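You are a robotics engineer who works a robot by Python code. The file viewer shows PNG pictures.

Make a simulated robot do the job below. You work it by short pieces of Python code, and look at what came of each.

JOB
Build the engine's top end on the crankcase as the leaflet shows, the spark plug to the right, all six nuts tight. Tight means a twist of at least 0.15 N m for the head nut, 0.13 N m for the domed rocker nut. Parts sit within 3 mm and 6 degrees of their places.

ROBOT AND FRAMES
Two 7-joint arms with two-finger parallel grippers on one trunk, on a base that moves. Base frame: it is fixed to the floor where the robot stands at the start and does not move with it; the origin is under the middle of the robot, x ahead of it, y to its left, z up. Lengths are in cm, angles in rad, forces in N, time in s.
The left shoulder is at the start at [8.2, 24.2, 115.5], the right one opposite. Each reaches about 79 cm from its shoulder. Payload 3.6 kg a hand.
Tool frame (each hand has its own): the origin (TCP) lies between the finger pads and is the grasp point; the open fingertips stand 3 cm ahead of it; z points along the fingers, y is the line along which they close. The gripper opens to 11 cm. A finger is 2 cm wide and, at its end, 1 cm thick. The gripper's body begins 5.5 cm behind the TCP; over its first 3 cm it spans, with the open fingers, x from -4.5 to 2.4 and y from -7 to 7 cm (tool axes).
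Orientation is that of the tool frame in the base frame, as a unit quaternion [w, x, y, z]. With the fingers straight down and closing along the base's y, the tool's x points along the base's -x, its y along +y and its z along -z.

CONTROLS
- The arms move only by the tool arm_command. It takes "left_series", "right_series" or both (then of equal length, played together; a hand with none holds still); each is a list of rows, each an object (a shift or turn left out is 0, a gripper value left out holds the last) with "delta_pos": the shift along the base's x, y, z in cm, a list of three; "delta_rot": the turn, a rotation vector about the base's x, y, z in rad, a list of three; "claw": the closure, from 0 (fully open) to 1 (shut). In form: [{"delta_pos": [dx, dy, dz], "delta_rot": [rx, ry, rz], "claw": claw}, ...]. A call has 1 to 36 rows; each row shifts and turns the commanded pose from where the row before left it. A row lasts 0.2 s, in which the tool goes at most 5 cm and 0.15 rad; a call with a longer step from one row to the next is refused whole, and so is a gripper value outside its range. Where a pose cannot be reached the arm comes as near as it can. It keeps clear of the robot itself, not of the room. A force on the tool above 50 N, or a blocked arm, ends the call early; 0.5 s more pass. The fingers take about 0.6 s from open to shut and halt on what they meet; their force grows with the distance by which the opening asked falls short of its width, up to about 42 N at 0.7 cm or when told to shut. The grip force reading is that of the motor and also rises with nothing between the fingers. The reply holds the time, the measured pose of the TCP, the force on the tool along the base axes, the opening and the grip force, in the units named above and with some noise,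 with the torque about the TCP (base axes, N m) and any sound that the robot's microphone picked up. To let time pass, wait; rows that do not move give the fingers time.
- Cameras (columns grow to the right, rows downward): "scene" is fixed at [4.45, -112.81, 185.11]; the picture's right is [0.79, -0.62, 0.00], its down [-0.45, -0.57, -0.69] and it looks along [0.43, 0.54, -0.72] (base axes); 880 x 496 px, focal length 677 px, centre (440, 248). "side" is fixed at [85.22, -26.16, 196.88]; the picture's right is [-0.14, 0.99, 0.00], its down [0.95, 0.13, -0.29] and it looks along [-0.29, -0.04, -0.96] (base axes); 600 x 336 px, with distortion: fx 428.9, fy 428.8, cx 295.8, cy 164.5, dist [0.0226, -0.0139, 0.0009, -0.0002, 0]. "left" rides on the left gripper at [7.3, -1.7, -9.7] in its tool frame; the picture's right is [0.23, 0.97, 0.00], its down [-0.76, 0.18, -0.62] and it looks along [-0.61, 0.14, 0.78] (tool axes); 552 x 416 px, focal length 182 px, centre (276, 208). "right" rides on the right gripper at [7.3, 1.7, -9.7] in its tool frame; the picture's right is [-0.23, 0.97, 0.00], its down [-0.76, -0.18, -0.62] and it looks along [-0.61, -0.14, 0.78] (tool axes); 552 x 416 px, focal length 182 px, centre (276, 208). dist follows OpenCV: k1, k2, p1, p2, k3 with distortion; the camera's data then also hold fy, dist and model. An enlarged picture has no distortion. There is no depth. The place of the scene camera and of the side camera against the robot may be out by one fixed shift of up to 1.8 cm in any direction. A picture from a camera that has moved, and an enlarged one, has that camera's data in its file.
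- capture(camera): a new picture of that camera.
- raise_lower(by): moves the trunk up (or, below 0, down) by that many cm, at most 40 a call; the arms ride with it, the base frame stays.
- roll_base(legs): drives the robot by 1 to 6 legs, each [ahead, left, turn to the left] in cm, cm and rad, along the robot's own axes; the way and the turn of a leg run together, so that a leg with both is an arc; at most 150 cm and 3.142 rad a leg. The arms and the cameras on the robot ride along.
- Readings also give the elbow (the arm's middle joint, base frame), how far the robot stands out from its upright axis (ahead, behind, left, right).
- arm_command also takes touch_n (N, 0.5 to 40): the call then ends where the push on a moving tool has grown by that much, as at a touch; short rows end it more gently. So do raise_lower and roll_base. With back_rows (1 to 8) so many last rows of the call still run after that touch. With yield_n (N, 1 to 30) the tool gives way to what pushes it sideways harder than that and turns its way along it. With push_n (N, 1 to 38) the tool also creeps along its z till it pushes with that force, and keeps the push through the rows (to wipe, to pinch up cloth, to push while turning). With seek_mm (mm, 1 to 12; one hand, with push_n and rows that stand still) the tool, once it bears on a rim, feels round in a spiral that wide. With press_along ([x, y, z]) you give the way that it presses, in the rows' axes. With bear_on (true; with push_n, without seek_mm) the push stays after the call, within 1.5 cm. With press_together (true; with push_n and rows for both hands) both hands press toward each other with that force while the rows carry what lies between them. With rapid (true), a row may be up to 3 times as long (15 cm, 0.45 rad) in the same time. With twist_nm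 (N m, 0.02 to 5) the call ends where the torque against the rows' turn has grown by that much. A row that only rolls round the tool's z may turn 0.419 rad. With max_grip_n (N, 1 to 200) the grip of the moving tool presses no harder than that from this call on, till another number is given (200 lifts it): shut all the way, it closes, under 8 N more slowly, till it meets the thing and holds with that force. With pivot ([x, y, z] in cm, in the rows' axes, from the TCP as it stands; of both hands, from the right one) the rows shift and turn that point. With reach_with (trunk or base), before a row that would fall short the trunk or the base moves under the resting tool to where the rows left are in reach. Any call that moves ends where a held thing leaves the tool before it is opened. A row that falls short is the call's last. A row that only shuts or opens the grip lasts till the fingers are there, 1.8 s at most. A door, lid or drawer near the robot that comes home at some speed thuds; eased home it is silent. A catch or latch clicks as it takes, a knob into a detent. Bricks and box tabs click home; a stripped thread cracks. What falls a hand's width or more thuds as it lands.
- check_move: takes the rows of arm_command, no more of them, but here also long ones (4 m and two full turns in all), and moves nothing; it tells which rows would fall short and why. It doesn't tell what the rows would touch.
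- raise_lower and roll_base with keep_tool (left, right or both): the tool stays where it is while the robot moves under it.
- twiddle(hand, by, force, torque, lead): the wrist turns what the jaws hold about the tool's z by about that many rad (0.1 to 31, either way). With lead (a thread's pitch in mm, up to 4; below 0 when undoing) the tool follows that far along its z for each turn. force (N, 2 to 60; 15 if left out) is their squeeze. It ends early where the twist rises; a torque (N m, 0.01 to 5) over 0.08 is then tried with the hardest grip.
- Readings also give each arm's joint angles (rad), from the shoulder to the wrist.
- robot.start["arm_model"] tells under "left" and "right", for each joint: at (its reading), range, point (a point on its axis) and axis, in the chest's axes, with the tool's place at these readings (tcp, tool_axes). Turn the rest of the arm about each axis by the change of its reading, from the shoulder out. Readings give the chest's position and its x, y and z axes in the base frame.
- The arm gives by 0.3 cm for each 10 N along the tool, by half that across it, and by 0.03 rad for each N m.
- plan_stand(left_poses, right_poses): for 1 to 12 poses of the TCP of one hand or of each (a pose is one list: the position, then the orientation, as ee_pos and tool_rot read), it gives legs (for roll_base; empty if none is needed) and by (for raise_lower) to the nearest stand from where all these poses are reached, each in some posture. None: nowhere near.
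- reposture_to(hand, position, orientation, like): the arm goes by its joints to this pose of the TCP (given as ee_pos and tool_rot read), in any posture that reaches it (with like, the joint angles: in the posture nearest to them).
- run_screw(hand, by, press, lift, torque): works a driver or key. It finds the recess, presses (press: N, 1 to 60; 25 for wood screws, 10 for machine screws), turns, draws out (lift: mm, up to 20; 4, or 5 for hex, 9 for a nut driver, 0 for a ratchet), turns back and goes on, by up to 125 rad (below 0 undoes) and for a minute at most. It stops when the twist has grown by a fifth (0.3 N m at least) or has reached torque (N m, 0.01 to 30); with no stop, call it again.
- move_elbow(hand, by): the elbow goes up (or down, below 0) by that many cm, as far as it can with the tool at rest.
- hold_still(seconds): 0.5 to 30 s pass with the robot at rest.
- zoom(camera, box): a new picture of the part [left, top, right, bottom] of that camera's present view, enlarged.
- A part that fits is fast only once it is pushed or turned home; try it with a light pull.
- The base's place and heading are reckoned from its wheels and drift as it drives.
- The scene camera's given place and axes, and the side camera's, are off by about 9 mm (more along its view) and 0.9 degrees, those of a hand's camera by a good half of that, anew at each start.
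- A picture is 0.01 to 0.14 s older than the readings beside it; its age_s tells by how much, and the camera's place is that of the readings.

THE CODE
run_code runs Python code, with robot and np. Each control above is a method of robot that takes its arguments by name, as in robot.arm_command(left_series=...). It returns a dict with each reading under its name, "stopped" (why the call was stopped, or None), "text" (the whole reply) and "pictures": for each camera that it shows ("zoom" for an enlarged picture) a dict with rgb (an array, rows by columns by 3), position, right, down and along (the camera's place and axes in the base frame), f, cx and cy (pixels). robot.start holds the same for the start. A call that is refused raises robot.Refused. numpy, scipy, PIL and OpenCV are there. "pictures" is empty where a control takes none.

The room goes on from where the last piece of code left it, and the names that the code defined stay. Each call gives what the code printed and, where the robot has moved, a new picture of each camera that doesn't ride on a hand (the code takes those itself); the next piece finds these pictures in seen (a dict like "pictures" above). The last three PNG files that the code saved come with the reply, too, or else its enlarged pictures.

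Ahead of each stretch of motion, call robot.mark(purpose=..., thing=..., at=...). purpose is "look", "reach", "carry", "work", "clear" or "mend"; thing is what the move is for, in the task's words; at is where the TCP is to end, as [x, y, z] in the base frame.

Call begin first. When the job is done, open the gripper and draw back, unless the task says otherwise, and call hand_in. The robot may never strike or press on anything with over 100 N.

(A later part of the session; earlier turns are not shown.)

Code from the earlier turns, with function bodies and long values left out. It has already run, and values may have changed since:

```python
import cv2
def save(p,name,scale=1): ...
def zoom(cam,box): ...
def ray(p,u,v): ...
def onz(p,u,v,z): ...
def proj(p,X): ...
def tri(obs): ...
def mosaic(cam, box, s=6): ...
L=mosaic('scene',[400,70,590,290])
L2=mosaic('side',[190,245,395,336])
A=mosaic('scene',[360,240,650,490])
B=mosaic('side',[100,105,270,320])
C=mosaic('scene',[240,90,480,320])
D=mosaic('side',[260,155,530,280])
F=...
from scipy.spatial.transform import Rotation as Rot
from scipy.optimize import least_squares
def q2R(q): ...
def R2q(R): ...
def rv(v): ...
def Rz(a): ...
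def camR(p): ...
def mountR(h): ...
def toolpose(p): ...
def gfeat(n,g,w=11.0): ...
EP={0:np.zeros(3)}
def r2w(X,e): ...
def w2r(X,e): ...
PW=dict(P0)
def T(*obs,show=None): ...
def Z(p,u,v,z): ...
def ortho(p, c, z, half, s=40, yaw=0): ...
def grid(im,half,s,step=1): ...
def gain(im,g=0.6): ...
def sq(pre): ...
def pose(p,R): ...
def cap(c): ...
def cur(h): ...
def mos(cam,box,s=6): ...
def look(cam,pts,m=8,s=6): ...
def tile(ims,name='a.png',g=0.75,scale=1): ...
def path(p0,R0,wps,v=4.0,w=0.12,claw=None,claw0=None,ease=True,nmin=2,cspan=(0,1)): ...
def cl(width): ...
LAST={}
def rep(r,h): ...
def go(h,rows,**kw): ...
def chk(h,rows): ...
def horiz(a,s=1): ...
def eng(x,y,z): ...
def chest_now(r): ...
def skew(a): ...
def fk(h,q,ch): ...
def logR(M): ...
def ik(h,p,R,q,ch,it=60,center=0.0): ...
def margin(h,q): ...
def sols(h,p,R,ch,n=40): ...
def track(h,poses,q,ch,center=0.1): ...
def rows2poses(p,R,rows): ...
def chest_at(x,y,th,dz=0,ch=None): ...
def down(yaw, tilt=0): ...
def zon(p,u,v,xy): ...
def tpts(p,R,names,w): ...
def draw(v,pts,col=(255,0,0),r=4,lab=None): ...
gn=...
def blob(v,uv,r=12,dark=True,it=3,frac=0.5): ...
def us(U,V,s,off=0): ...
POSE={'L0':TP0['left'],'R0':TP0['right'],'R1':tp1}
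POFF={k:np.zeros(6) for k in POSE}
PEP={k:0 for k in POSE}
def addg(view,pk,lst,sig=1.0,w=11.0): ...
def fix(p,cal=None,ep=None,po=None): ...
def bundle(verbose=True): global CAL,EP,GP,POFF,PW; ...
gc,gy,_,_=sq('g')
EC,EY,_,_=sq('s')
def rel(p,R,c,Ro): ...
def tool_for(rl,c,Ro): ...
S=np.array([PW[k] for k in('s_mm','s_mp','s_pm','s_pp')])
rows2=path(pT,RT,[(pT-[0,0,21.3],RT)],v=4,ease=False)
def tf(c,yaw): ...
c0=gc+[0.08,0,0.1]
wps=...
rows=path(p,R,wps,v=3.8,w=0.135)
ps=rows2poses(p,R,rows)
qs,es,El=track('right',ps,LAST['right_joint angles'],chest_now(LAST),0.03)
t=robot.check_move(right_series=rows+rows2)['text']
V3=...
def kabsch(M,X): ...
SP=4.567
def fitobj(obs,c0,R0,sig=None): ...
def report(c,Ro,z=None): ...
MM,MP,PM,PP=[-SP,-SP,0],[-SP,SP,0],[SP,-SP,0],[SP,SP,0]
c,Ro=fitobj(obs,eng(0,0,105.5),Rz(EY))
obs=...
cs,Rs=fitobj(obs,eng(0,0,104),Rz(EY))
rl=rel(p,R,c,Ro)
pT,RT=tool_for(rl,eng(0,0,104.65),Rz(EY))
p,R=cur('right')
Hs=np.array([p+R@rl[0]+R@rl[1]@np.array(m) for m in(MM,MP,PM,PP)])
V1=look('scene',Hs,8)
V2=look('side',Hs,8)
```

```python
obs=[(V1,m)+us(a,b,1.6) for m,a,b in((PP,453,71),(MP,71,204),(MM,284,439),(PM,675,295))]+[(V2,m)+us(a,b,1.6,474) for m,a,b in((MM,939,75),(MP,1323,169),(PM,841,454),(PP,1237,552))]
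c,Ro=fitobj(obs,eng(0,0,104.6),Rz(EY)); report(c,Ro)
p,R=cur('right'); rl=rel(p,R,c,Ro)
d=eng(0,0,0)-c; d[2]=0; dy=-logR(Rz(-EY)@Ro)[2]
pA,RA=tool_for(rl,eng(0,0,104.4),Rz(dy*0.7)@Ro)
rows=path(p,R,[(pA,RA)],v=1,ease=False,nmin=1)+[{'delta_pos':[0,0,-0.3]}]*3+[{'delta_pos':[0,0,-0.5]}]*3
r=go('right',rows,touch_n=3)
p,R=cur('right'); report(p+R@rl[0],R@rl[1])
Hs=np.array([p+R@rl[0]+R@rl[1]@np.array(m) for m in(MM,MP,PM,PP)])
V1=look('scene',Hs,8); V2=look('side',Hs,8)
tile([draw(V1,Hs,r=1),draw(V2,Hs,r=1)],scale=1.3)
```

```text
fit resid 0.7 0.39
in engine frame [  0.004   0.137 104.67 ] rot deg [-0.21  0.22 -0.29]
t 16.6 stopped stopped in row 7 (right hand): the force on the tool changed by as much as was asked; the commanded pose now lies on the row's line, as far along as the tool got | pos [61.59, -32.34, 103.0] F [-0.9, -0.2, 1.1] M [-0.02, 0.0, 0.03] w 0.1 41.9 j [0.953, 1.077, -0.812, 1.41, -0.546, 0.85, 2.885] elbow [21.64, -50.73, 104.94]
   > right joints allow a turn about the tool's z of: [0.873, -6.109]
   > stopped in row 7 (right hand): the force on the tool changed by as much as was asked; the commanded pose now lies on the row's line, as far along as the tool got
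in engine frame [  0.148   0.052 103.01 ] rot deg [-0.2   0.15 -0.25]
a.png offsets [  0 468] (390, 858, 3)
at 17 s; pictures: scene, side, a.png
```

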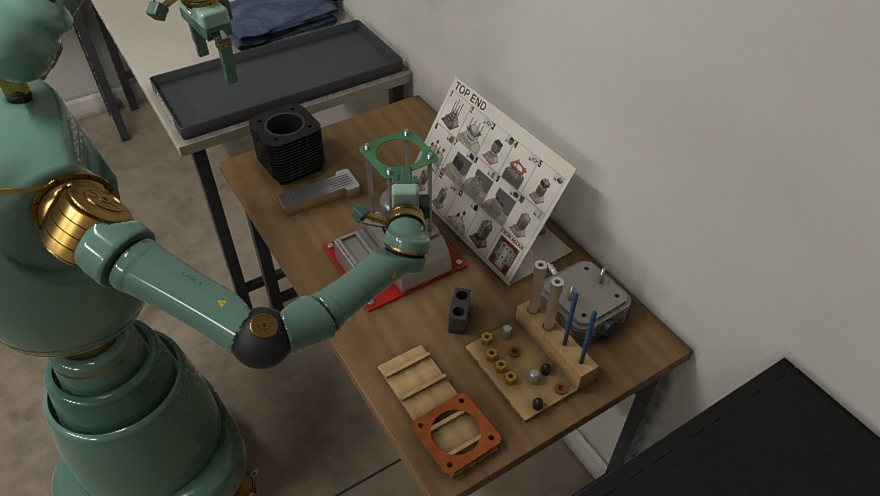

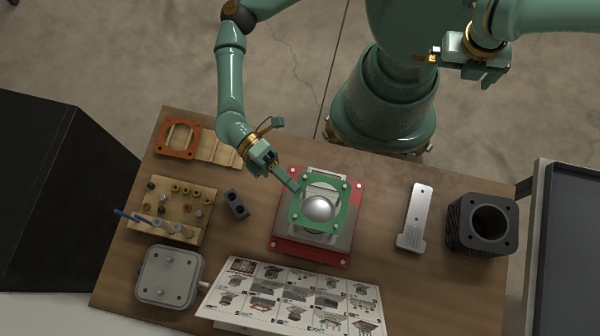

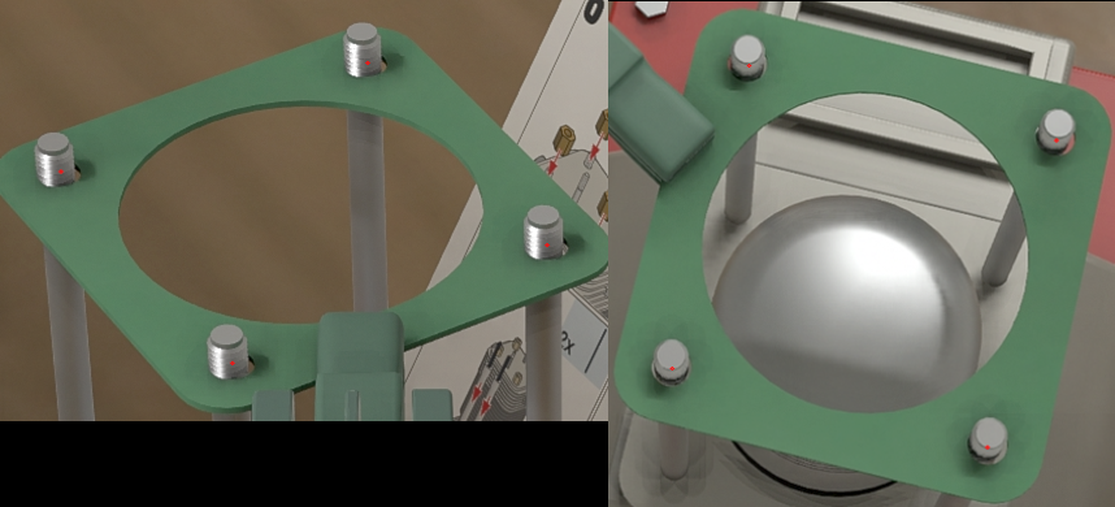

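```python
p,R=cur('right')
rows=[{'delta_pos':[-0.12,-0.03,-0.5]}]+[{'delta_pos':[0,0,-1.0]}]*17+[{'delta_pos':[0,0,-0.5]}]+[{'delta_pos':[0,0,-0.35]}]
r=go('right',rows,touch_n=7)
p,R=cur('right'); report(p+R@rl[0],R@rl[1])
Hs=np.array([p+R@rl[0]+R@rl[1]@np.array(m) for m in(MM,MP,PM,PP)])
V1=look('scene',Hs,10); V2=look('side',Hs,10); V3=look('right',np.vstack([Hs,p+3*R[:,2]]),35,3)
tile([draw(V1,Hs,r=1),draw(V2,Hs,r=1),V3],scale=1.1)
```

```text
t 24.6 stopped None | pos [61.54, -32.34, 84.68] F [1.1, -0.2, 0.3] M [0.01, 0.01, -0.01] w 0.1 42.0 j [0.817, 0.756, -0.834, 0.859, -0.581, 1.21, 2.347] elbow [24.34, -44.04, 97.11]
   > right joints allow a turn about the tool's z of: [0.698, -5.411]
in engine frame [ 0.081 -0.016 84.725] rot deg [-0.24  0.17  0.13]
a.png offsets [  0 462 834] (639, 1140, 3)
at 25 s; pictures: scene, side, a.png
```

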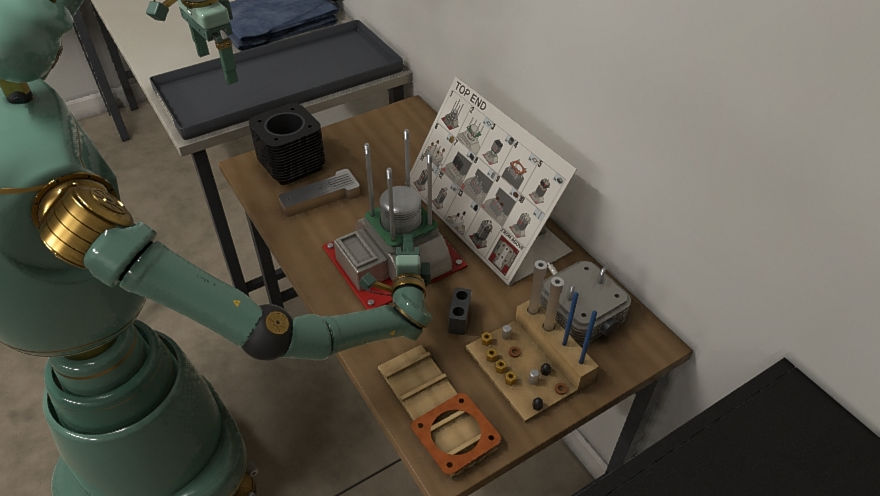

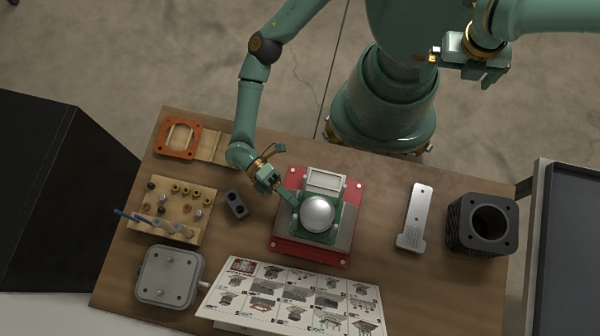

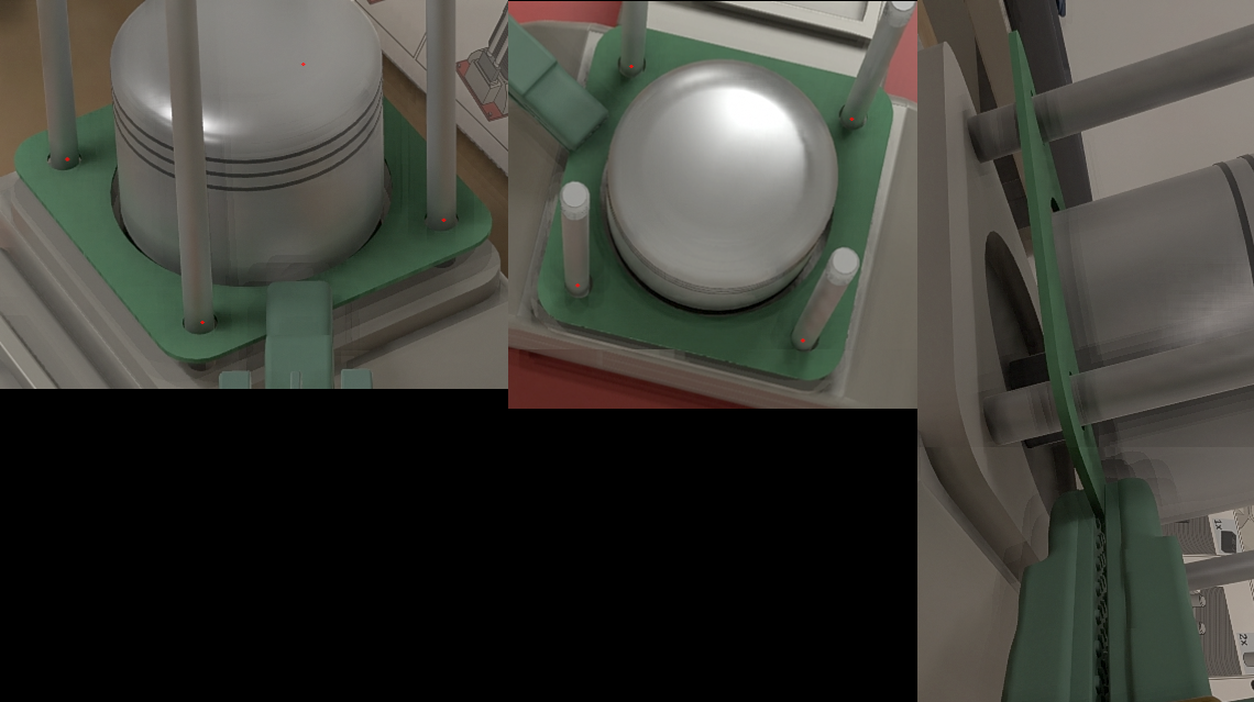

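```python
p,R=cur('right'); u=R[:,2]
pB=p-12*u+[-2,0,9]
robot.mark(purpose='clear',thing='green base gasket',at=[float(x) for x in pB])
rows=[{'claw':cl(0.8)},{'delta_pos':list(-0.5*u)},{'delta_pos':list(-1.0*u)}]+path(p-1.5*u,R,[(p-4*u+[0,0,0.3],R),(pB,R)],v=3)
r=go('right',rows,max_grip_n=200)
Hs=np.array([eng(a,b,83.15) for a,b,_ in(MM,MP,PM,PP)])
V1=look('scene',Hs,10); V2=look('side',Hs,10); V3=look('right',Hs,15,4)
tile([draw(V1,Hs,r=1),draw(V2,Hs,r=1),draw(V3,Hs,r=1)],scale=1.1)
oc,oy,_,_=sq('o'); hc,hy,_,_=sq('h'); bc,by_,_,_=sq('b')
tests={'head-':([hc[0],hc[1],83.5],down(hy-np.pi/2)),'headup':([hc[0],hc[1],100],down(hy-np.pi/2)),'headpl+':(eng(0,0,115),down(EY+np.pi/2)),
'orange':(oc+[5.4,0,2.8],down(oy+np.pi/2)),'orangeup':(oc+[5.4,0,22],down(oy+np.pi/2)),'orangepl':(eng(0,-5.4,107),down(EY)),'nut':([61,-60,77.8],down(0)),'nutfar':(eng(4.6,4.6,105.3),down(0)),'seal':(eng(-11.2,0,89),down(EY,0.18)),
'tubeup':(eng(-11.2,-2.2,110),down(EY,0)),'rodup':(eng(-11.2,-2.2,128),down(EY,0)),'rod':([72,-73,96],down(0)),'blk':([63,-47.5,80],down(0.73,0.3))}
for st in [(19,-31,0.25),(18,-36,0.12),(17,-40,0.1),(17,-33,0.25),(18,-38,0.0)]:
    ch=chest_at(*st); out=[]
    for k,(p_,R_) in tests.items():
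        q,e,P=ik('right',np.array(p_),R_,[1.5,1.2,-1.3,1.5,2,-1.9,1],ch)
        for _ in range(4): q,e,P=ik('right',np.array(p_),R_,q,ch,center=0.2)
        out.append('%s j4 %.2f m %.2f%s'%(k,q[3],margin('right',q),' X' if e>0.1 else ''))
    for k,(p_,R_) in {'bar':(bc+[0,5.9,-1],down(by_,0.12)),'barpl':(eng(0,5.9,117),down(EY,0.12))}.items():
        q,e,P=ik('left',np.array(p_),R_,robot.start['left_joint angles'],ch)
        for _ in range(4): q,e,P=ik('left',np.array(p_),R_,q,ch,center=0.2)
        out.append('%s j4 %.2f m %.2f%s'%(k,q[3],margin('left',q),' X' if e>0.1 else ''))
    print(st,' | '.join(out))
```

```text
t 27.7 stopped None | pos [52.29, -42.06, 93.86] F [-0.3, -0.4, 0.2] M [-0.01, -0.01, 0.0] w 0.8 0.0 j [0.534, 1.236, -0.686, 1.302, -0.347, 1.211, 2.381] elbow [14.57, -53.0, 104.91]
   > right joints allow a turn about the tool's z of: [0.698, -5.76]
a.png offsets [  0 462 828] (444, 1068, 3)
(19, -31, 0.25) head- j4 1.08 m 0.47 | headup j4 1.19 m 0.28 | headpl+ j4 1.59 m 0.13 | orange j4 2.32 m 0.20 | orangeup j4 2.35 m 0.09 X | orangepl j4 1.89 m 0.36 | nut j4 2.12 m 0.39 | nutfar j4 1.41 m 0.43 | seal j4 2.10 m 0.17 | tubeup j4 2.05 m 0.24 | rodup j4 1.94 m 0.11 X | rod j4 1.70 m 0.69 | blk j4 2.25 m 0.26 | bar j4 2.06 m 0.20 X | barpl j4 1.45 m 0.14
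(18, -36, 0.12) head- j4 0.80 m 0.47 | headup j4 0.94 m 0.28 | headpl+ j4 1.19 m 0.17 | orange j4 2.33 m 0.18 | orangeup j4 2.50 m 0.01 X | orangepl j4 1.56 m 0.36 | nut j4 2.02 m 0.50 | nutfar j4 0.88 m 0.19 | seal j4 1.77 m 0.32 | tubeup j4 1.73 m 0.25 | rodup j4 1.52 m 0.03 X | rod j4 1.65 m 0.70 | blk j4 2.09 m 0.42 | bar j4 2.13 m 0.25 X | barpl j4 1.63 m 0.12
(17, -40, 0.1) head- j4 0.61 m 0.49 | headup j4 0.79 m 0.26 | headpl+ j4 0.89 m 0.16 | orange j4 2.33 m 0.19 | orangeup j4 2.49 m 0.03 X | orangepl j4 1.35 m 0.37 | nut j4 1.96 m 0.56 | nutfar j4 0.58 m 0.01 X | seal j4 1.56 m 0.19 | tubeup j4 1.52 m 0.25 | rodup j4 1.16 m 0.08 X | rod j4 1.63 m 0.70 | blk j4 1.99 m 0.52 | bar j4 1.83 m 0.22 X | barpl j4 1.63 m 0.02
(17, -33, 0.25) head- j4 0.94 m 0.49 | headup j4 1.06 m 0.29 | headpl+ j4 1.45 m 0.15 | orange j4 2.31 m 0.20 | orangeup j4 2.34 m 0.06 X | orangepl j4 1.77 m 0.36 | nut j4 2.07 m 0.45 | nutfar j4 1.23 m 0.45 | seal j4 1.99 m 0.26 | tubeup j4 1.93 m 0.25 | rodup j4 1.83 m 0.31 X | rod j4 1.65 m 0.69 | blk j4 2.18 m 0.33 | bar j4 1.99 m 0.16 X | barpl j4 1.38 m 0.05
(18, -38, 0.0) head- j4 0.21 m 0.17 | headup j4 0.61 m 0.34 | headpl+ j4 0.86 m 0.09 | orange j4 2.28 m 0.24 | orangeup j4 2.48 m 0.03 | orangepl j4 1.32 m 0.35 | nut j4 1.91 m 0.60 | nutfar j4 1.21 m 0.31 X | seal j4 1.57 m 0.14 | tubeup j4 1.52 m 0.25 | rodup j4 1.36 m 0.08 X | rod j4 1.55 m 0.70 | blk j4 1.95 m 0.56 | bar j4 1.99 m 0.33 X | barpl j4 1.77 m 0.12
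at 28 s; pictures: scene, side, a.png
```

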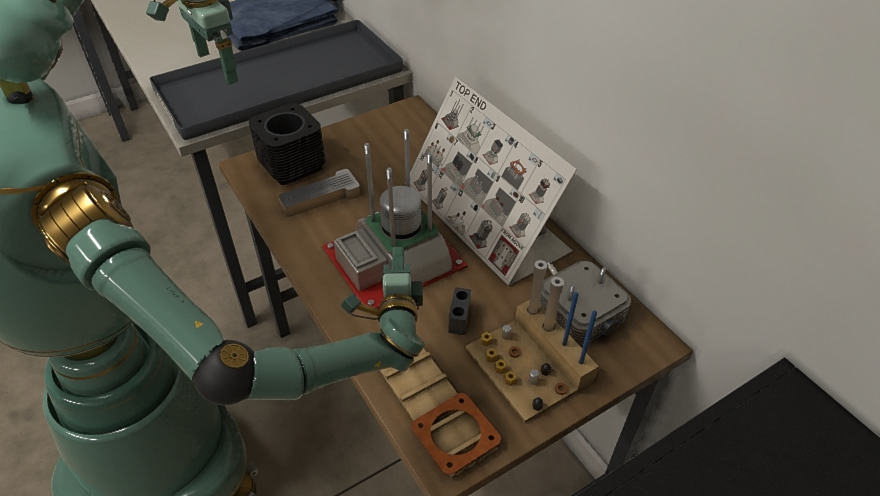

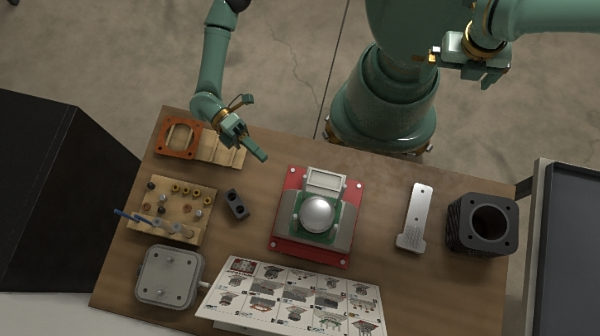

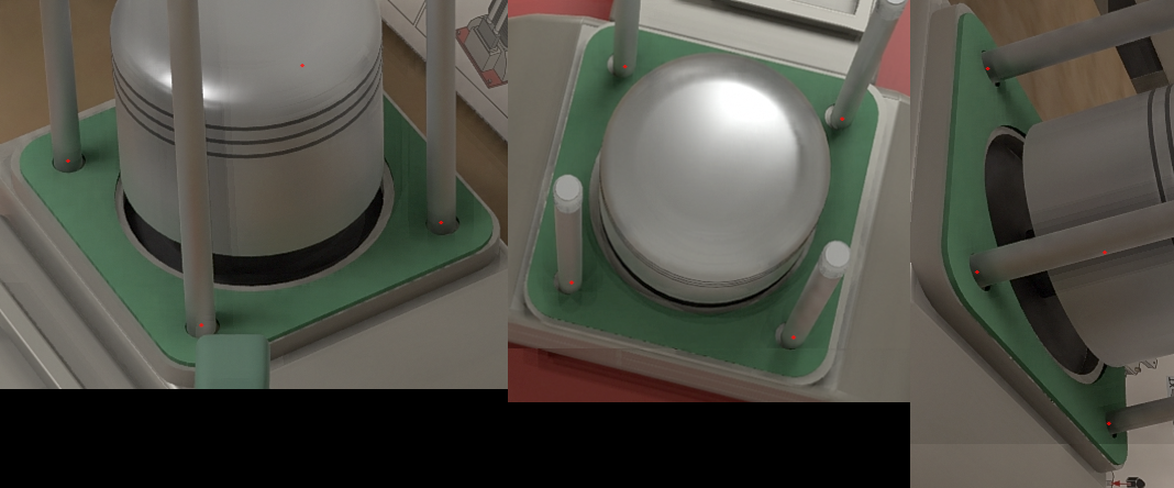

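```python
def seq(h,p,R,q,ch,wps,center=0.08):
    out=[]
    for p2,R2 in wps:
        n=int(max(np.linalg.norm(np.array(p2)-p)/3,Rot.from_matrix(R2@R.T).magnitude()/0.12,1))+1
        w=logR(R2@R.T); ps=[(p+(np.array(p2)-p)*f,rv(w*f)@R) for f in np.linspace(0,1,n+1)[1:]]
        qs,es,El=track(h,ps,q,ch,center); q=qs[-1]; p,R=np.array(p2,float),R2
        out.append((q,es.max(),min(margin(h,x) for x in qs),El[-1]))
    return out
def show(o):
    for q,e,m,el in o: print('    ',q.round(2),'err %.1f m %.2f'%(e,m),el.round(0))
st=(17,-32,0.25); ch=chest_at(*st)
qL=robot.start['left_joint angles']; pL,RL,_,_=fk('left',qL,ch); print(pL)
def wallpose(c,yaw,side,z,tilt):
    # pinch the wall on the tool's +y (side=1) or -y side of the part
    R=down(yaw,tilt); return np.array([c[0],c[1],z])+Rz(yaw)@np.array([0,5.9*side,0]),R
for ya,yb in((0,0),(1,0),(1,1),(-1,-1),(2,1),(0,-1)):
  for side in(1,-1):
    a=wallpose(bc,by_+ya*np.pi/2,side,86,0.12); b=wallpose(EC,EY+yb*np.pi/2,side,117,0.12)
    o=seq('left',pL,RL,qL,ch,[(a[0]+[0,0,12],a[1]),a,(a[0]+[0,0,15],a[1]),b,(b[0]-[0,0,22],b[1])])
    print(ya,yb,side,[('%.1f'%x[1],'%.2f'%x[2]) for x in o],o[1][0].round(2),o[3][0].round(2))
```

```text
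[ 57.325 -23.678 123.156]
0 0 1 [('21.5', '0.02'), ('30.5', '0.02'), ('28.4', '0.02'), ('17.5', '0.02'), ('0.0', '0.13')] [ 2.49  1.37 -2.21  2.08 -2.1   1.59 -2.98] [ 2.36  0.17 -1.78  1.37 -1.63  1.85 -2.94]
0 0 -1 [('5.4', '0.03'), ('4.0', '0.03'), ('9.8', '0.03'), ('9.9', '0.02'), ('0.0', '0.25')] [ 2.06  0.83 -2.4   1.65 -1.72  1.   -2.97] [ 2.35 -0.13 -1.71  1.17 -1.63  1.88 -2.82]
1 0 1 [('0.0', '0.53'), ('0.0', '0.66'), ('0.0', '0.67'), ('0.0', '0.06'), ('0.0', '0.12')] [ 1.71  1.11 -1.87  1.68 -2.19  1.53 -1.69] [ 2.32  0.18 -1.73  1.37 -1.7   1.89 -2.94]
1 0 -1 [('0.0', '0.52'), ('0.0', '0.65'), ('0.0', '0.65'), ('0.0', '0.18'), ('0.0', '0.25')] [ 1.7   0.71 -1.87  1.1  -2.02  1.51 -1.88] [ 2.34 -0.13 -1.68  1.17 -1.67  1.9  -2.82]
1 1 1 [('0.0', '0.53'), ('0.0', '0.66'), ('0.0', '0.67'), ('0.0', '0.45'), ('0.0', '0.45')] [ 1.71  1.11 -1.87  1.68 -2.19  1.53 -1.69] [ 2.36  0.05 -1.66  1.44 -1.74  2.1  -1.28]
1 1 -1 [('0.0', '0.52'), ('0.0', '0.65'), ('0.0', '0.65'), ('0.0', '0.06'), ('0.0', '0.12')] [ 1.7   0.71 -1.87  1.1  -2.02  1.51 -1.88] [ 2.27 -0.34 -1.9   0.56 -1.81  2.26 -1.89]
-1 -1 1 [('66.2', '0.00'), ('73.2', '0.00'), ('71.5', '0.00'), ('62.3', '0.00'), ('41.2', '0.11')] [ 2.38  0.97 -1.68  2.51 -2.07  1.6  -2.89] [ 2.38  0.19 -1.68  2.08 -1.92  1.17 -2.89]
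-1 -1 -1 [('62.7', '0.00'), ('71.4', '0.00'), ('69.3', '0.00'), ('58.1', '0.00'), ('29.1', '0.05')] [ 2.36  1.18 -1.67  2.51 -2.05  1.64 -2.95] [ 2.36  0.25 -1.67  2.27 -1.84  1.19 -2.95]
2 1 1 [('0.0', '0.53'), ('0.0', '0.70'), ('0.0', '0.70'), ('0.0', '0.45'), ('0.0', '0.45')] [ 1.69  0.83 -1.84  1.42 -2.02  1.65 -0.2 ] [ 2.38  0.05 -1.69  1.44 -1.69  2.07 -1.27]
2 1 -1 [('0.0', '0.53'), ('0.0', '0.69'), ('0.0', '0.66'), ('0.0', '0.06'), ('0.0', '0.11')] [ 1.66  0.82 -1.81  0.99 -1.97  1.68 -0.64] [ 2.28 -0.34 -1.91  0.56 -1.79  2.26 -1.89]
0 -1 1 [('21.5', '0.02'), ('30.5', '0.02'), ('28.4', '0.02'), ('36.3', '0.02'), ('34.7', '0.02')] [ 2.49  1.37 -2.21  2.08 -2.1   1.59 -2.98] [ 2.49  0.42 -2.21  2.17 -1.99  0.51 -2.98]
0 -1 -1 [('5.4', '0.03'), ('4.0', '0.03'), ('9.8', '0.03'), ('34.6', '0.03'), ('29.2', '0.03')] [ 2.06  0.83 -2.4   1.65 -1.72  1.   -2.97] [ 2.64  0.1  -2.4   2.18 -1.64  0.43 -2.97]
at 28 s; pictures: none, as the robot has not moved
```

```python
sc=cap('scene'); sd=cap('side')
T((sc,786,358),(sd,141,160),show='cab?');T((sc,786,358),(sd,77,107),show='cab?')
for z in(60,75,90): print(z,Z(sc,786,358,z),Z(sc,600,492,z),Z(sd,77,107,z),Z(sd,141,160,z))
T((L,(577-400)*6,(169-70)*6),(L2,(1598-1560)/1.3,(709-161)/1.3),show='leaflet top right'); T((A,893,268),(B,781,902),show='leaflet bottom right')
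T((A,1131,139),(B,664,1083),show='plug tip')
pw=np.array([52,-70,88.]); Rw=down(oy+np.pi/2)
pr=Rz(-st[2])@(pw-[st[0],st[1],0]); Rr=Rz(-st[2])@Rw; print(pr)
chn=chest_now(LAST); q0=np.array(LAST['right_joint angles'])
for q,el in sols('right',pr,Rr,chn,60):
    wps=[(oc+[5.4,0,2.8],Rw),(oc+[7,2,10],Rw),(np.array([60,-48,105]),down(0.7)),(eng(0,-5.4,108),down(EY)),(eng(0,-5.4,99),down(EY)),(eng(0,-7,108),down(EY)),([hc[0],hc[1],100],down(hy-np.pi/2)),([hc[0],hc[1],83.5],down(hy-np.pi/2)),([hc[0],hc[1],103],down(hy-np.pi/2)),([73,-42,115],down(0)),(eng(0,0,115),down(EY+np.pi/2))]
    o=seq('right',pw,Rw,q,ch,wps)
    print(q.round(2),el.round(0),[('%.0f'%x[1],'%.2f'%x[2]) for x in o])
```

```text
cab? [ 68.   -84.82 104.13] [19.19 19.19]
cab? [ 59.58 -91.7  114.97] [14.13 14.13]
60 [121.924 -93.367  60.   ] [ 65.065 -88.752  60.   ] [  33.576 -111.269   60.   ] [ 49.492 -84.724  60.   ]
75 [107.925 -95.85   75.   ] [ 57.813 -91.783  75.   ] [  39.266 -102.031   75.   ] [ 53.438 -78.394  75.   ]
90 [ 93.925 -98.333  90.   ] [ 50.561 -94.814  90.   ] [ 44.957 -92.793  90.   ] [ 57.385 -72.065  90.   ]
Traceback (most recent call last):
  File "code32", line 5, in <module>
    T((L,(577-400)*6,(169-70)*6),(L2,(1598-1560)/1.3,(709-161)/1.3),show='leaflet top right'); T((A,893,268),(B,781,902),show='leaflet bottom right')
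    ~^^^^^^^^^^^^^^^^^^^^^^^^^^^^^^^^^^^^^^^^^^^^^^^^^^^^^^^^^^^^^^^^^^^^^^^^^^^^^^^^^^^^^^^^
  File "code12", line 3, in T
    X,e=tri([(fix(p),u,v) for p,u,v in obs])
              ~~~^^^
  File "code21", line 19, in fix
    c=cal[p['cam']]; R0=p['_R']; R=R0@rv(c[3:]); t=np.array(p['position'])+R0@c[:3]
          ~^^^^^^^
KeyError: 'cam'
at 28 s; pictures: none, as the robot has not moved
```

```python
L['cam']='scene';L['ep']=0;L2['cam']='side';L2['ep']=0
VR1=F['g_pp'][-1][0]
cb=T((sc,786,358),(VR1,693,516),show='cab back corner'); print(Z(sd,77,107,cb[2]),Z(sc,600,492,cb[2]))
T((L,(577-400)*6,(169-70)*6),(B,571,1258),show='leaflet top right'); T((A,893,268),(B,781,902),show='leaflet bottom right')
T((A,1131,139),(B,664,1083),show='plug tip')
pw=np.array([52,-70,88.]); Rw=down(oy+np.pi/2)
pr=Rz(-st[2])@(pw-[st[0],st[1],0]); Rr=Rz(-st[2])@Rw; print(pr)
chn=chest_now(LAST); q0=np.array(LAST['right_joint angles'])
for q,el in sols('right',pr,Rr,chn,60):
    wps=[(oc+[5.4,0,2.8],Rw),(oc+[7,2,10],Rw),(np.array([60,-48,105]),down(0.7)),(eng(0,-5.4,108),down(EY)),(eng(0,-5.4,99),down(EY)),(eng(0,-7,108),down(EY)),([hc[0],hc[1],100],down(hy-np.pi/2)),([hc[0],hc[1],83.5],down(hy-np.pi/2)),([hc[0],hc[1],103],down(hy-np.pi/2)),([73,-42,115],down(0)),(eng(0,0,115),down(EY+np.pi/2))]
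    o=seq('right',pw,Rw,q,ch,wps)
    print(q.round(2),el.round(0),' '.join('%.0f/%.2f'%(x[1],x[2]) for x in o))
```

```text
cab back corner [ 94.06 -98.29  89.9 ] [0.04 0.04]
[ 44.917 -92.857  89.896] [ 50.611 -94.793  89.896]
leaflet top right [ 92.35 -48.1  100.37] [0.04 0.04]
leaflet bottom right [ 77.44 -47.19  74.72] [0.05 0.05]
plug tip [ 86.09 -50.23  78.53] [0.03 0.03]
[ 24.511 -45.478  88.   ]
[ 1.17  1.96 -1.51  2.37 -2.13  1.29  1.99] [  1. -54. 121.] 0/0.15 0/0.10 0/0.03 17/0.00 20/0.00 19/0.00 23/0.00 35/0.00 33/0.00 26/0.00 61/0.00
[ 0.67  2.02 -1.15  2.37 -1.99  1.02  2.12] [  4. -53. 126.] 0/0.15 0/0.10 0/0.03 20/0.07 23/0.07 22/0.07 25/0.00 9/0.00 7/0.00 11/0.01 17/0.00
[-0.9   1.01  0.92  2.37 -2.54  1.95  1.57] [ -4. -52. 107.] 0/0.15 0/0.10 4/0.00 33/0.00 39/0.00 37/0.00 51/0.00 63/0.00 61/0.00 58/0.00 115/0.00
[ 2.43  0.27  2.31  2.37 -1.35 -0.56  2.76] [ 32. -35. 133.] 0/0.02 0/0.05 27/0.00 43/0.00 47/0.00 46/0.00 17/0.01 11/0.09 10/0.09 11/0.01 17/0.00
[ 2.78  0.59  2.39  2.37 -0.38 -0.    1.35] [ 23. -43. 136.] 0/0.01 0/0.05 8/0.01 23/0.02 23/0.02 22/0.02 20/0.02 12/0.12 10/0.12 11/0.01 17/0.00
[ 1.2  -0.24  1.53  2.37 -0.22 -2.39 -2.39] [ 35. -19. 100.] 0/0.03 0/0.00 21/0.00 45/0.00 45/0.00 44/0.00 55/0.00 0/0.33 0/0.32 11/0.00 21/0.00
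[ 0.93  1.98 -1.33  2.37  1.71 -1.16 -0.46] [  2. -54. 123.] 0/0.15 0/0.10 0/0.03 0/0.27 0/0.40 0/0.33 0/0.35 0/0.39 0/0.27 0/0.14 0/0.14
[ 0.12  2.2  -0.84  2.37  1.64 -0.6  -0.53] [ 11. -51. 132.] 0/0.15 0/0.10 0/0.03 3/0.00 4/0.00 3/0.00 0/0.01 2/0.00 0/0.00 0/0.09 21/0.00
[-0.74  0.94  0.84  2.37  1.92 -2.12 -0.25] [ -4. -51. 104.] 0/0.15 0/0.10 0/0.03 4/0.01 4/0.01 3/0.01 0/0.03 2/0.00 0/0.00 0/0.09 21/0.00
[ 2.78  0.59  2.39  2.37  1.84  0.01 -0.87] [ 23. -43. 136.] 0/0.06 0/0.10 10/0.03 26/0.06 28/0.06 26/0.06 23/0.04 11/0.04 9/0.02 11/0.01 17/0.00
[ 2.78  0.59  2.39  2.37  0.78 -0.    0.19] [ 23. -43. 136.] 0/0.02 0/0.02 8/0.00 23/0.02 23/0.02 23/0.02 20/0.02 12/0.12 10/0.00 11/0.01 17/0.00
[ 1.95 -0.07  2.05  2.37  1.41  1.3  -0.77] [ 39. -25. 121.] 0/0.15 0/0.10 8/0.02 23/0.02 23/0.02 22/0.02 20/0.02 12/0.12 10/0.00 11/0.01 17/0.00
[ 1.52 -0.22  1.76  2.37  1.28  1.9  -0.89] [ 38. -20. 108.] 0/0.11 0/0.06 8/0.00 23/0.00 23/0.00 22/0.00 20/0.00 9/0.00 7/0.00 11/0.01 17/0.00
[-0.36  2.55 -0.75  2.37  1.02 -0.   -0.05] [ 23. -43. 136.] 0/0.15 0/0.10 0/0.03 3/0.00 4/0.00 3/0.00 0/0.02 2/0.00 0/0.00 0/0.09 21/0.00
[-0.36  2.55 -0.75  2.37 -2.59  0.   -2.72] [ 23. -43. 136.] 0/0.10 0/0.06 9/0.00 3/0.00 4/0.00 3/0.00 0/0.03 2/0.00 0/0.02 0/0.04 23/0.00
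[-0.36  2.55 -0.75  2.37 -0.58 -0.    1.55] [ 23. -43. 136.] 0/0.03 0/0.02 0/0.03 4/0.01 4/0.01 3/0.01 0/0.03 2/0.00 0/0.00 0/0.09 21/0.00
[ 2.78  2.46 -2.39  2.37  2.86  2.86  0.69] [ -2. -45.  95.] 6/0.00 3/0.00 29/0.00 44/0.00 43/0.00 43/0.00 81/0.00 81/0.00 64/0.00 61/0.00 59/0.00
at 28 s; pictures: none, as the robot has not moved
```

```python
q1,e,P=ik('right',pr,Rr,[0.93,1.98,-1.33,2.37,1.71,-1.16,-0.46],chn); print(q1,e)
for f in np.linspace(0,1,11):
    t,R,P,_=fk('right',q0+(q1-q0)*f,chn); print(t.round(0),R[:,2].round(1),'cam',(t+R@[7.3,1.7,-9.7]).round(0),'elbow',P[3].round(0),'wrist',P[5].round(0))
```

```text
[ 0.928  1.979 -1.329  2.367  1.714 -1.164 -0.456] 0.00032365900822164213
[ 52. -42.  94.] [ 0.6  0.8 -0. ] cam [ 41. -45.  96.] elbow [ 15. -53. 105.] wrist [ 41. -57.  94.]
[ 54. -43.  96.] [ 0.7  0.7 -0. ] cam [ 42. -44.  96.] elbow [ 14. -54. 107.] wrist [ 41. -56.  96.]
[ 55. -43.  97.] [ 0.8  0.6 -0.1] cam [ 43. -44.  95.] elbow [ 13. -54. 109.] wrist [ 40. -55.  98.]
[ 55. -45.  97.] [ 0.9  0.5 -0.2] cam [ 43. -44.  94.] elbow [ 13. -55. 111.] wrist [ 39. -54. 100.]
[ 55. -46.  96.] [ 0.9  0.4 -0.3] cam [ 43. -46.  93.] elbow [ 11. -55. 113.] wrist [ 38. -53. 101.]
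[ 53. -47.  95.] [ 0.9  0.2 -0.4] cam [ 41. -47.  93.] elbow [ 10. -55. 115.] wrist [ 36. -52. 103.]
[ 49. -48.  93.] [ 0.8  0.1 -0.6] cam [ 37. -49.  92.] elbow [  9. -55. 117.] wrist [ 34. -51. 104.]
[ 45. -48.  91.] [ 0.7  0.1 -0.7] cam [ 33. -50.  93.] elbow [  7. -55. 119.] wrist [ 32. -49. 105.]
[ 39. -48.  89.] [ 0.5  0.  -0.9] cam [ 28. -52.  94.] elbow [  6. -55. 120.] wrist [ 30. -48. 105.]
[ 32. -47.  88.] [ 0.3 -0.  -1. ] cam [ 24. -52.  96.] elbow [  4. -55. 122.] wrist [ 27. -47. 106.]
[ 25. -45.  88.] [ 0. -0. -1.] cam [ 21. -52.  98.] elbow [  2. -54. 123.] wrist [ 25. -45. 107.]
at 28 s; pictures: none, as the robot has not moved
```

```python
robot.mark(purpose='reach',thing='orange head gasket',at=[float(x) for x in pw])
r=robot.reposture_to(hand='right',position=[float(x) for x in pr],orientation=R2q(Rr),like=[float(x) for x in q1]); rep(r,'right')
th=st[2]; al=Rz(-th/2)@np.array([st[0],st[1],0])/(np.sin(th/2)/(th/2))
r=robot.roll_base(legs=[[float(al[0]),float(al[1]),th]]); rep(r,'right'); rep(r,'left')
print(r['robot x, y, heading'],r['chest position'],r['chest axes'])
EPOCH=1; EP[1]=np.zeros(3)
```

```text
t 31.0 stopped None | pos [24.43, -45.5, 88.11] F [0.3, -0.7, 0.8] M [-0.05, 0.01, -0.02] w 0.8 0.0 j [0.908, 1.99, -1.306, 2.372, 1.724, -1.155, -0.463] elbow [2.09, -53.89, 123.37]
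t 33.6 stopped None | pos [52.26, -70.11, 88.06] F [-0.6, -0.2, -0.4] M [0.04, 0.03, 0.01] w 0.8 0.1 j [0.906, 1.99, -1.306, 2.372, 1.724, -1.155, -0.463] elbow [32.39, -83.56, 123.58]
t 33.6 stopped None | pos [57.74, -23.67, 122.94] F [0.3, -0.5, 0.3] M [0.04, 0.05, -0.02] w 11.0 0.1 j [2.461, 0.117, -1.613, 1.4, -1.618, 2.142, -2.56] elbow [42.03, 0.07, 135.68]
[17.46, -31.89, 0.251] [23.48, -30.48, 115.57] [[0.9544, 0.2408, -0.1762], [-0.2445, 0.9696, 0.0007], [0.171, 0.0424, 0.9844]]
at 34 s; pictures: scene, side
```

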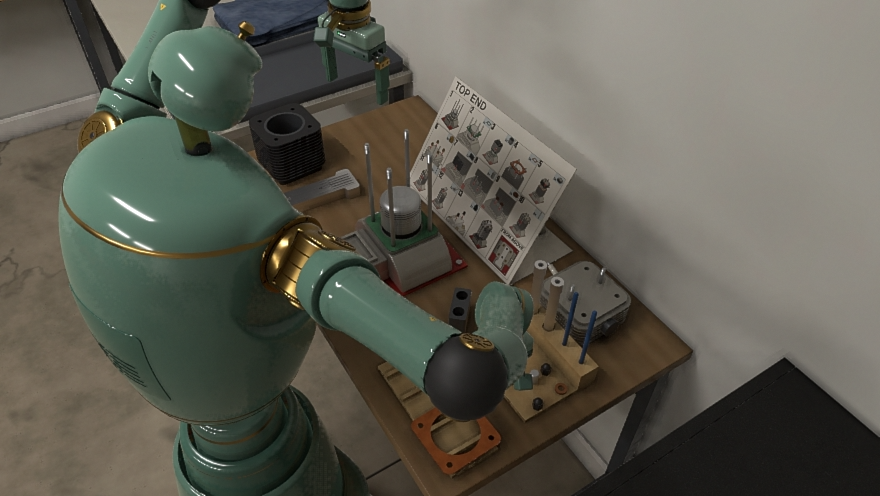

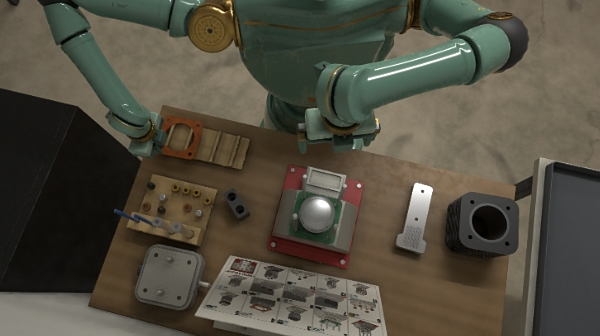

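```python
def newpose(k,view):
    POSE[k]=toolpose(view); POFF[k]=np.zeros(6); PEP[k]=view['ep']; view['pk']=k
def drawl(v,names,r=3):
    im=v['rgb'].copy(); 
    for k in names:
        a,b=proj(fix(v),PW[k][None])[0]
        if 0<a<im.shape[1] and 0<b<im.shape[0]:
            cv2.circle(im,(int(round(a*16)),int(round(b*16))),r*16,(255,0,0),1,cv2.LINE_AA,4); cv2.putText(im,k,(int(a)+14,int(b)-14),0,0.45,(0,255,255),1)
    return im
HL1=mos('left',[40,0,440,215],4.5); HR1=mos('right',[20,0,440,235],4.5)
newpose('L1',HL1); newpose('R2',HR1)
stat=[k for k in PW if not k.startswith('g_')]
save(gain(drawl(HL1,stat),0.8),'a.png'); save(gain(drawl(HR1,stat),0.7),'b.png')
p,R=cur('left'); X=tpts(p,R,gn,11.0); V1=look('scene',X,6); V2=look('side',X,6)
tile([draw(V1,X,r=2),draw(V2,X,r=2)],'c.png',scale=1.8)
```

```text
c.png offsets [  0 474] (516, 1044, 3)
at 34 s; pictures: a.png, b.png, c.png
```

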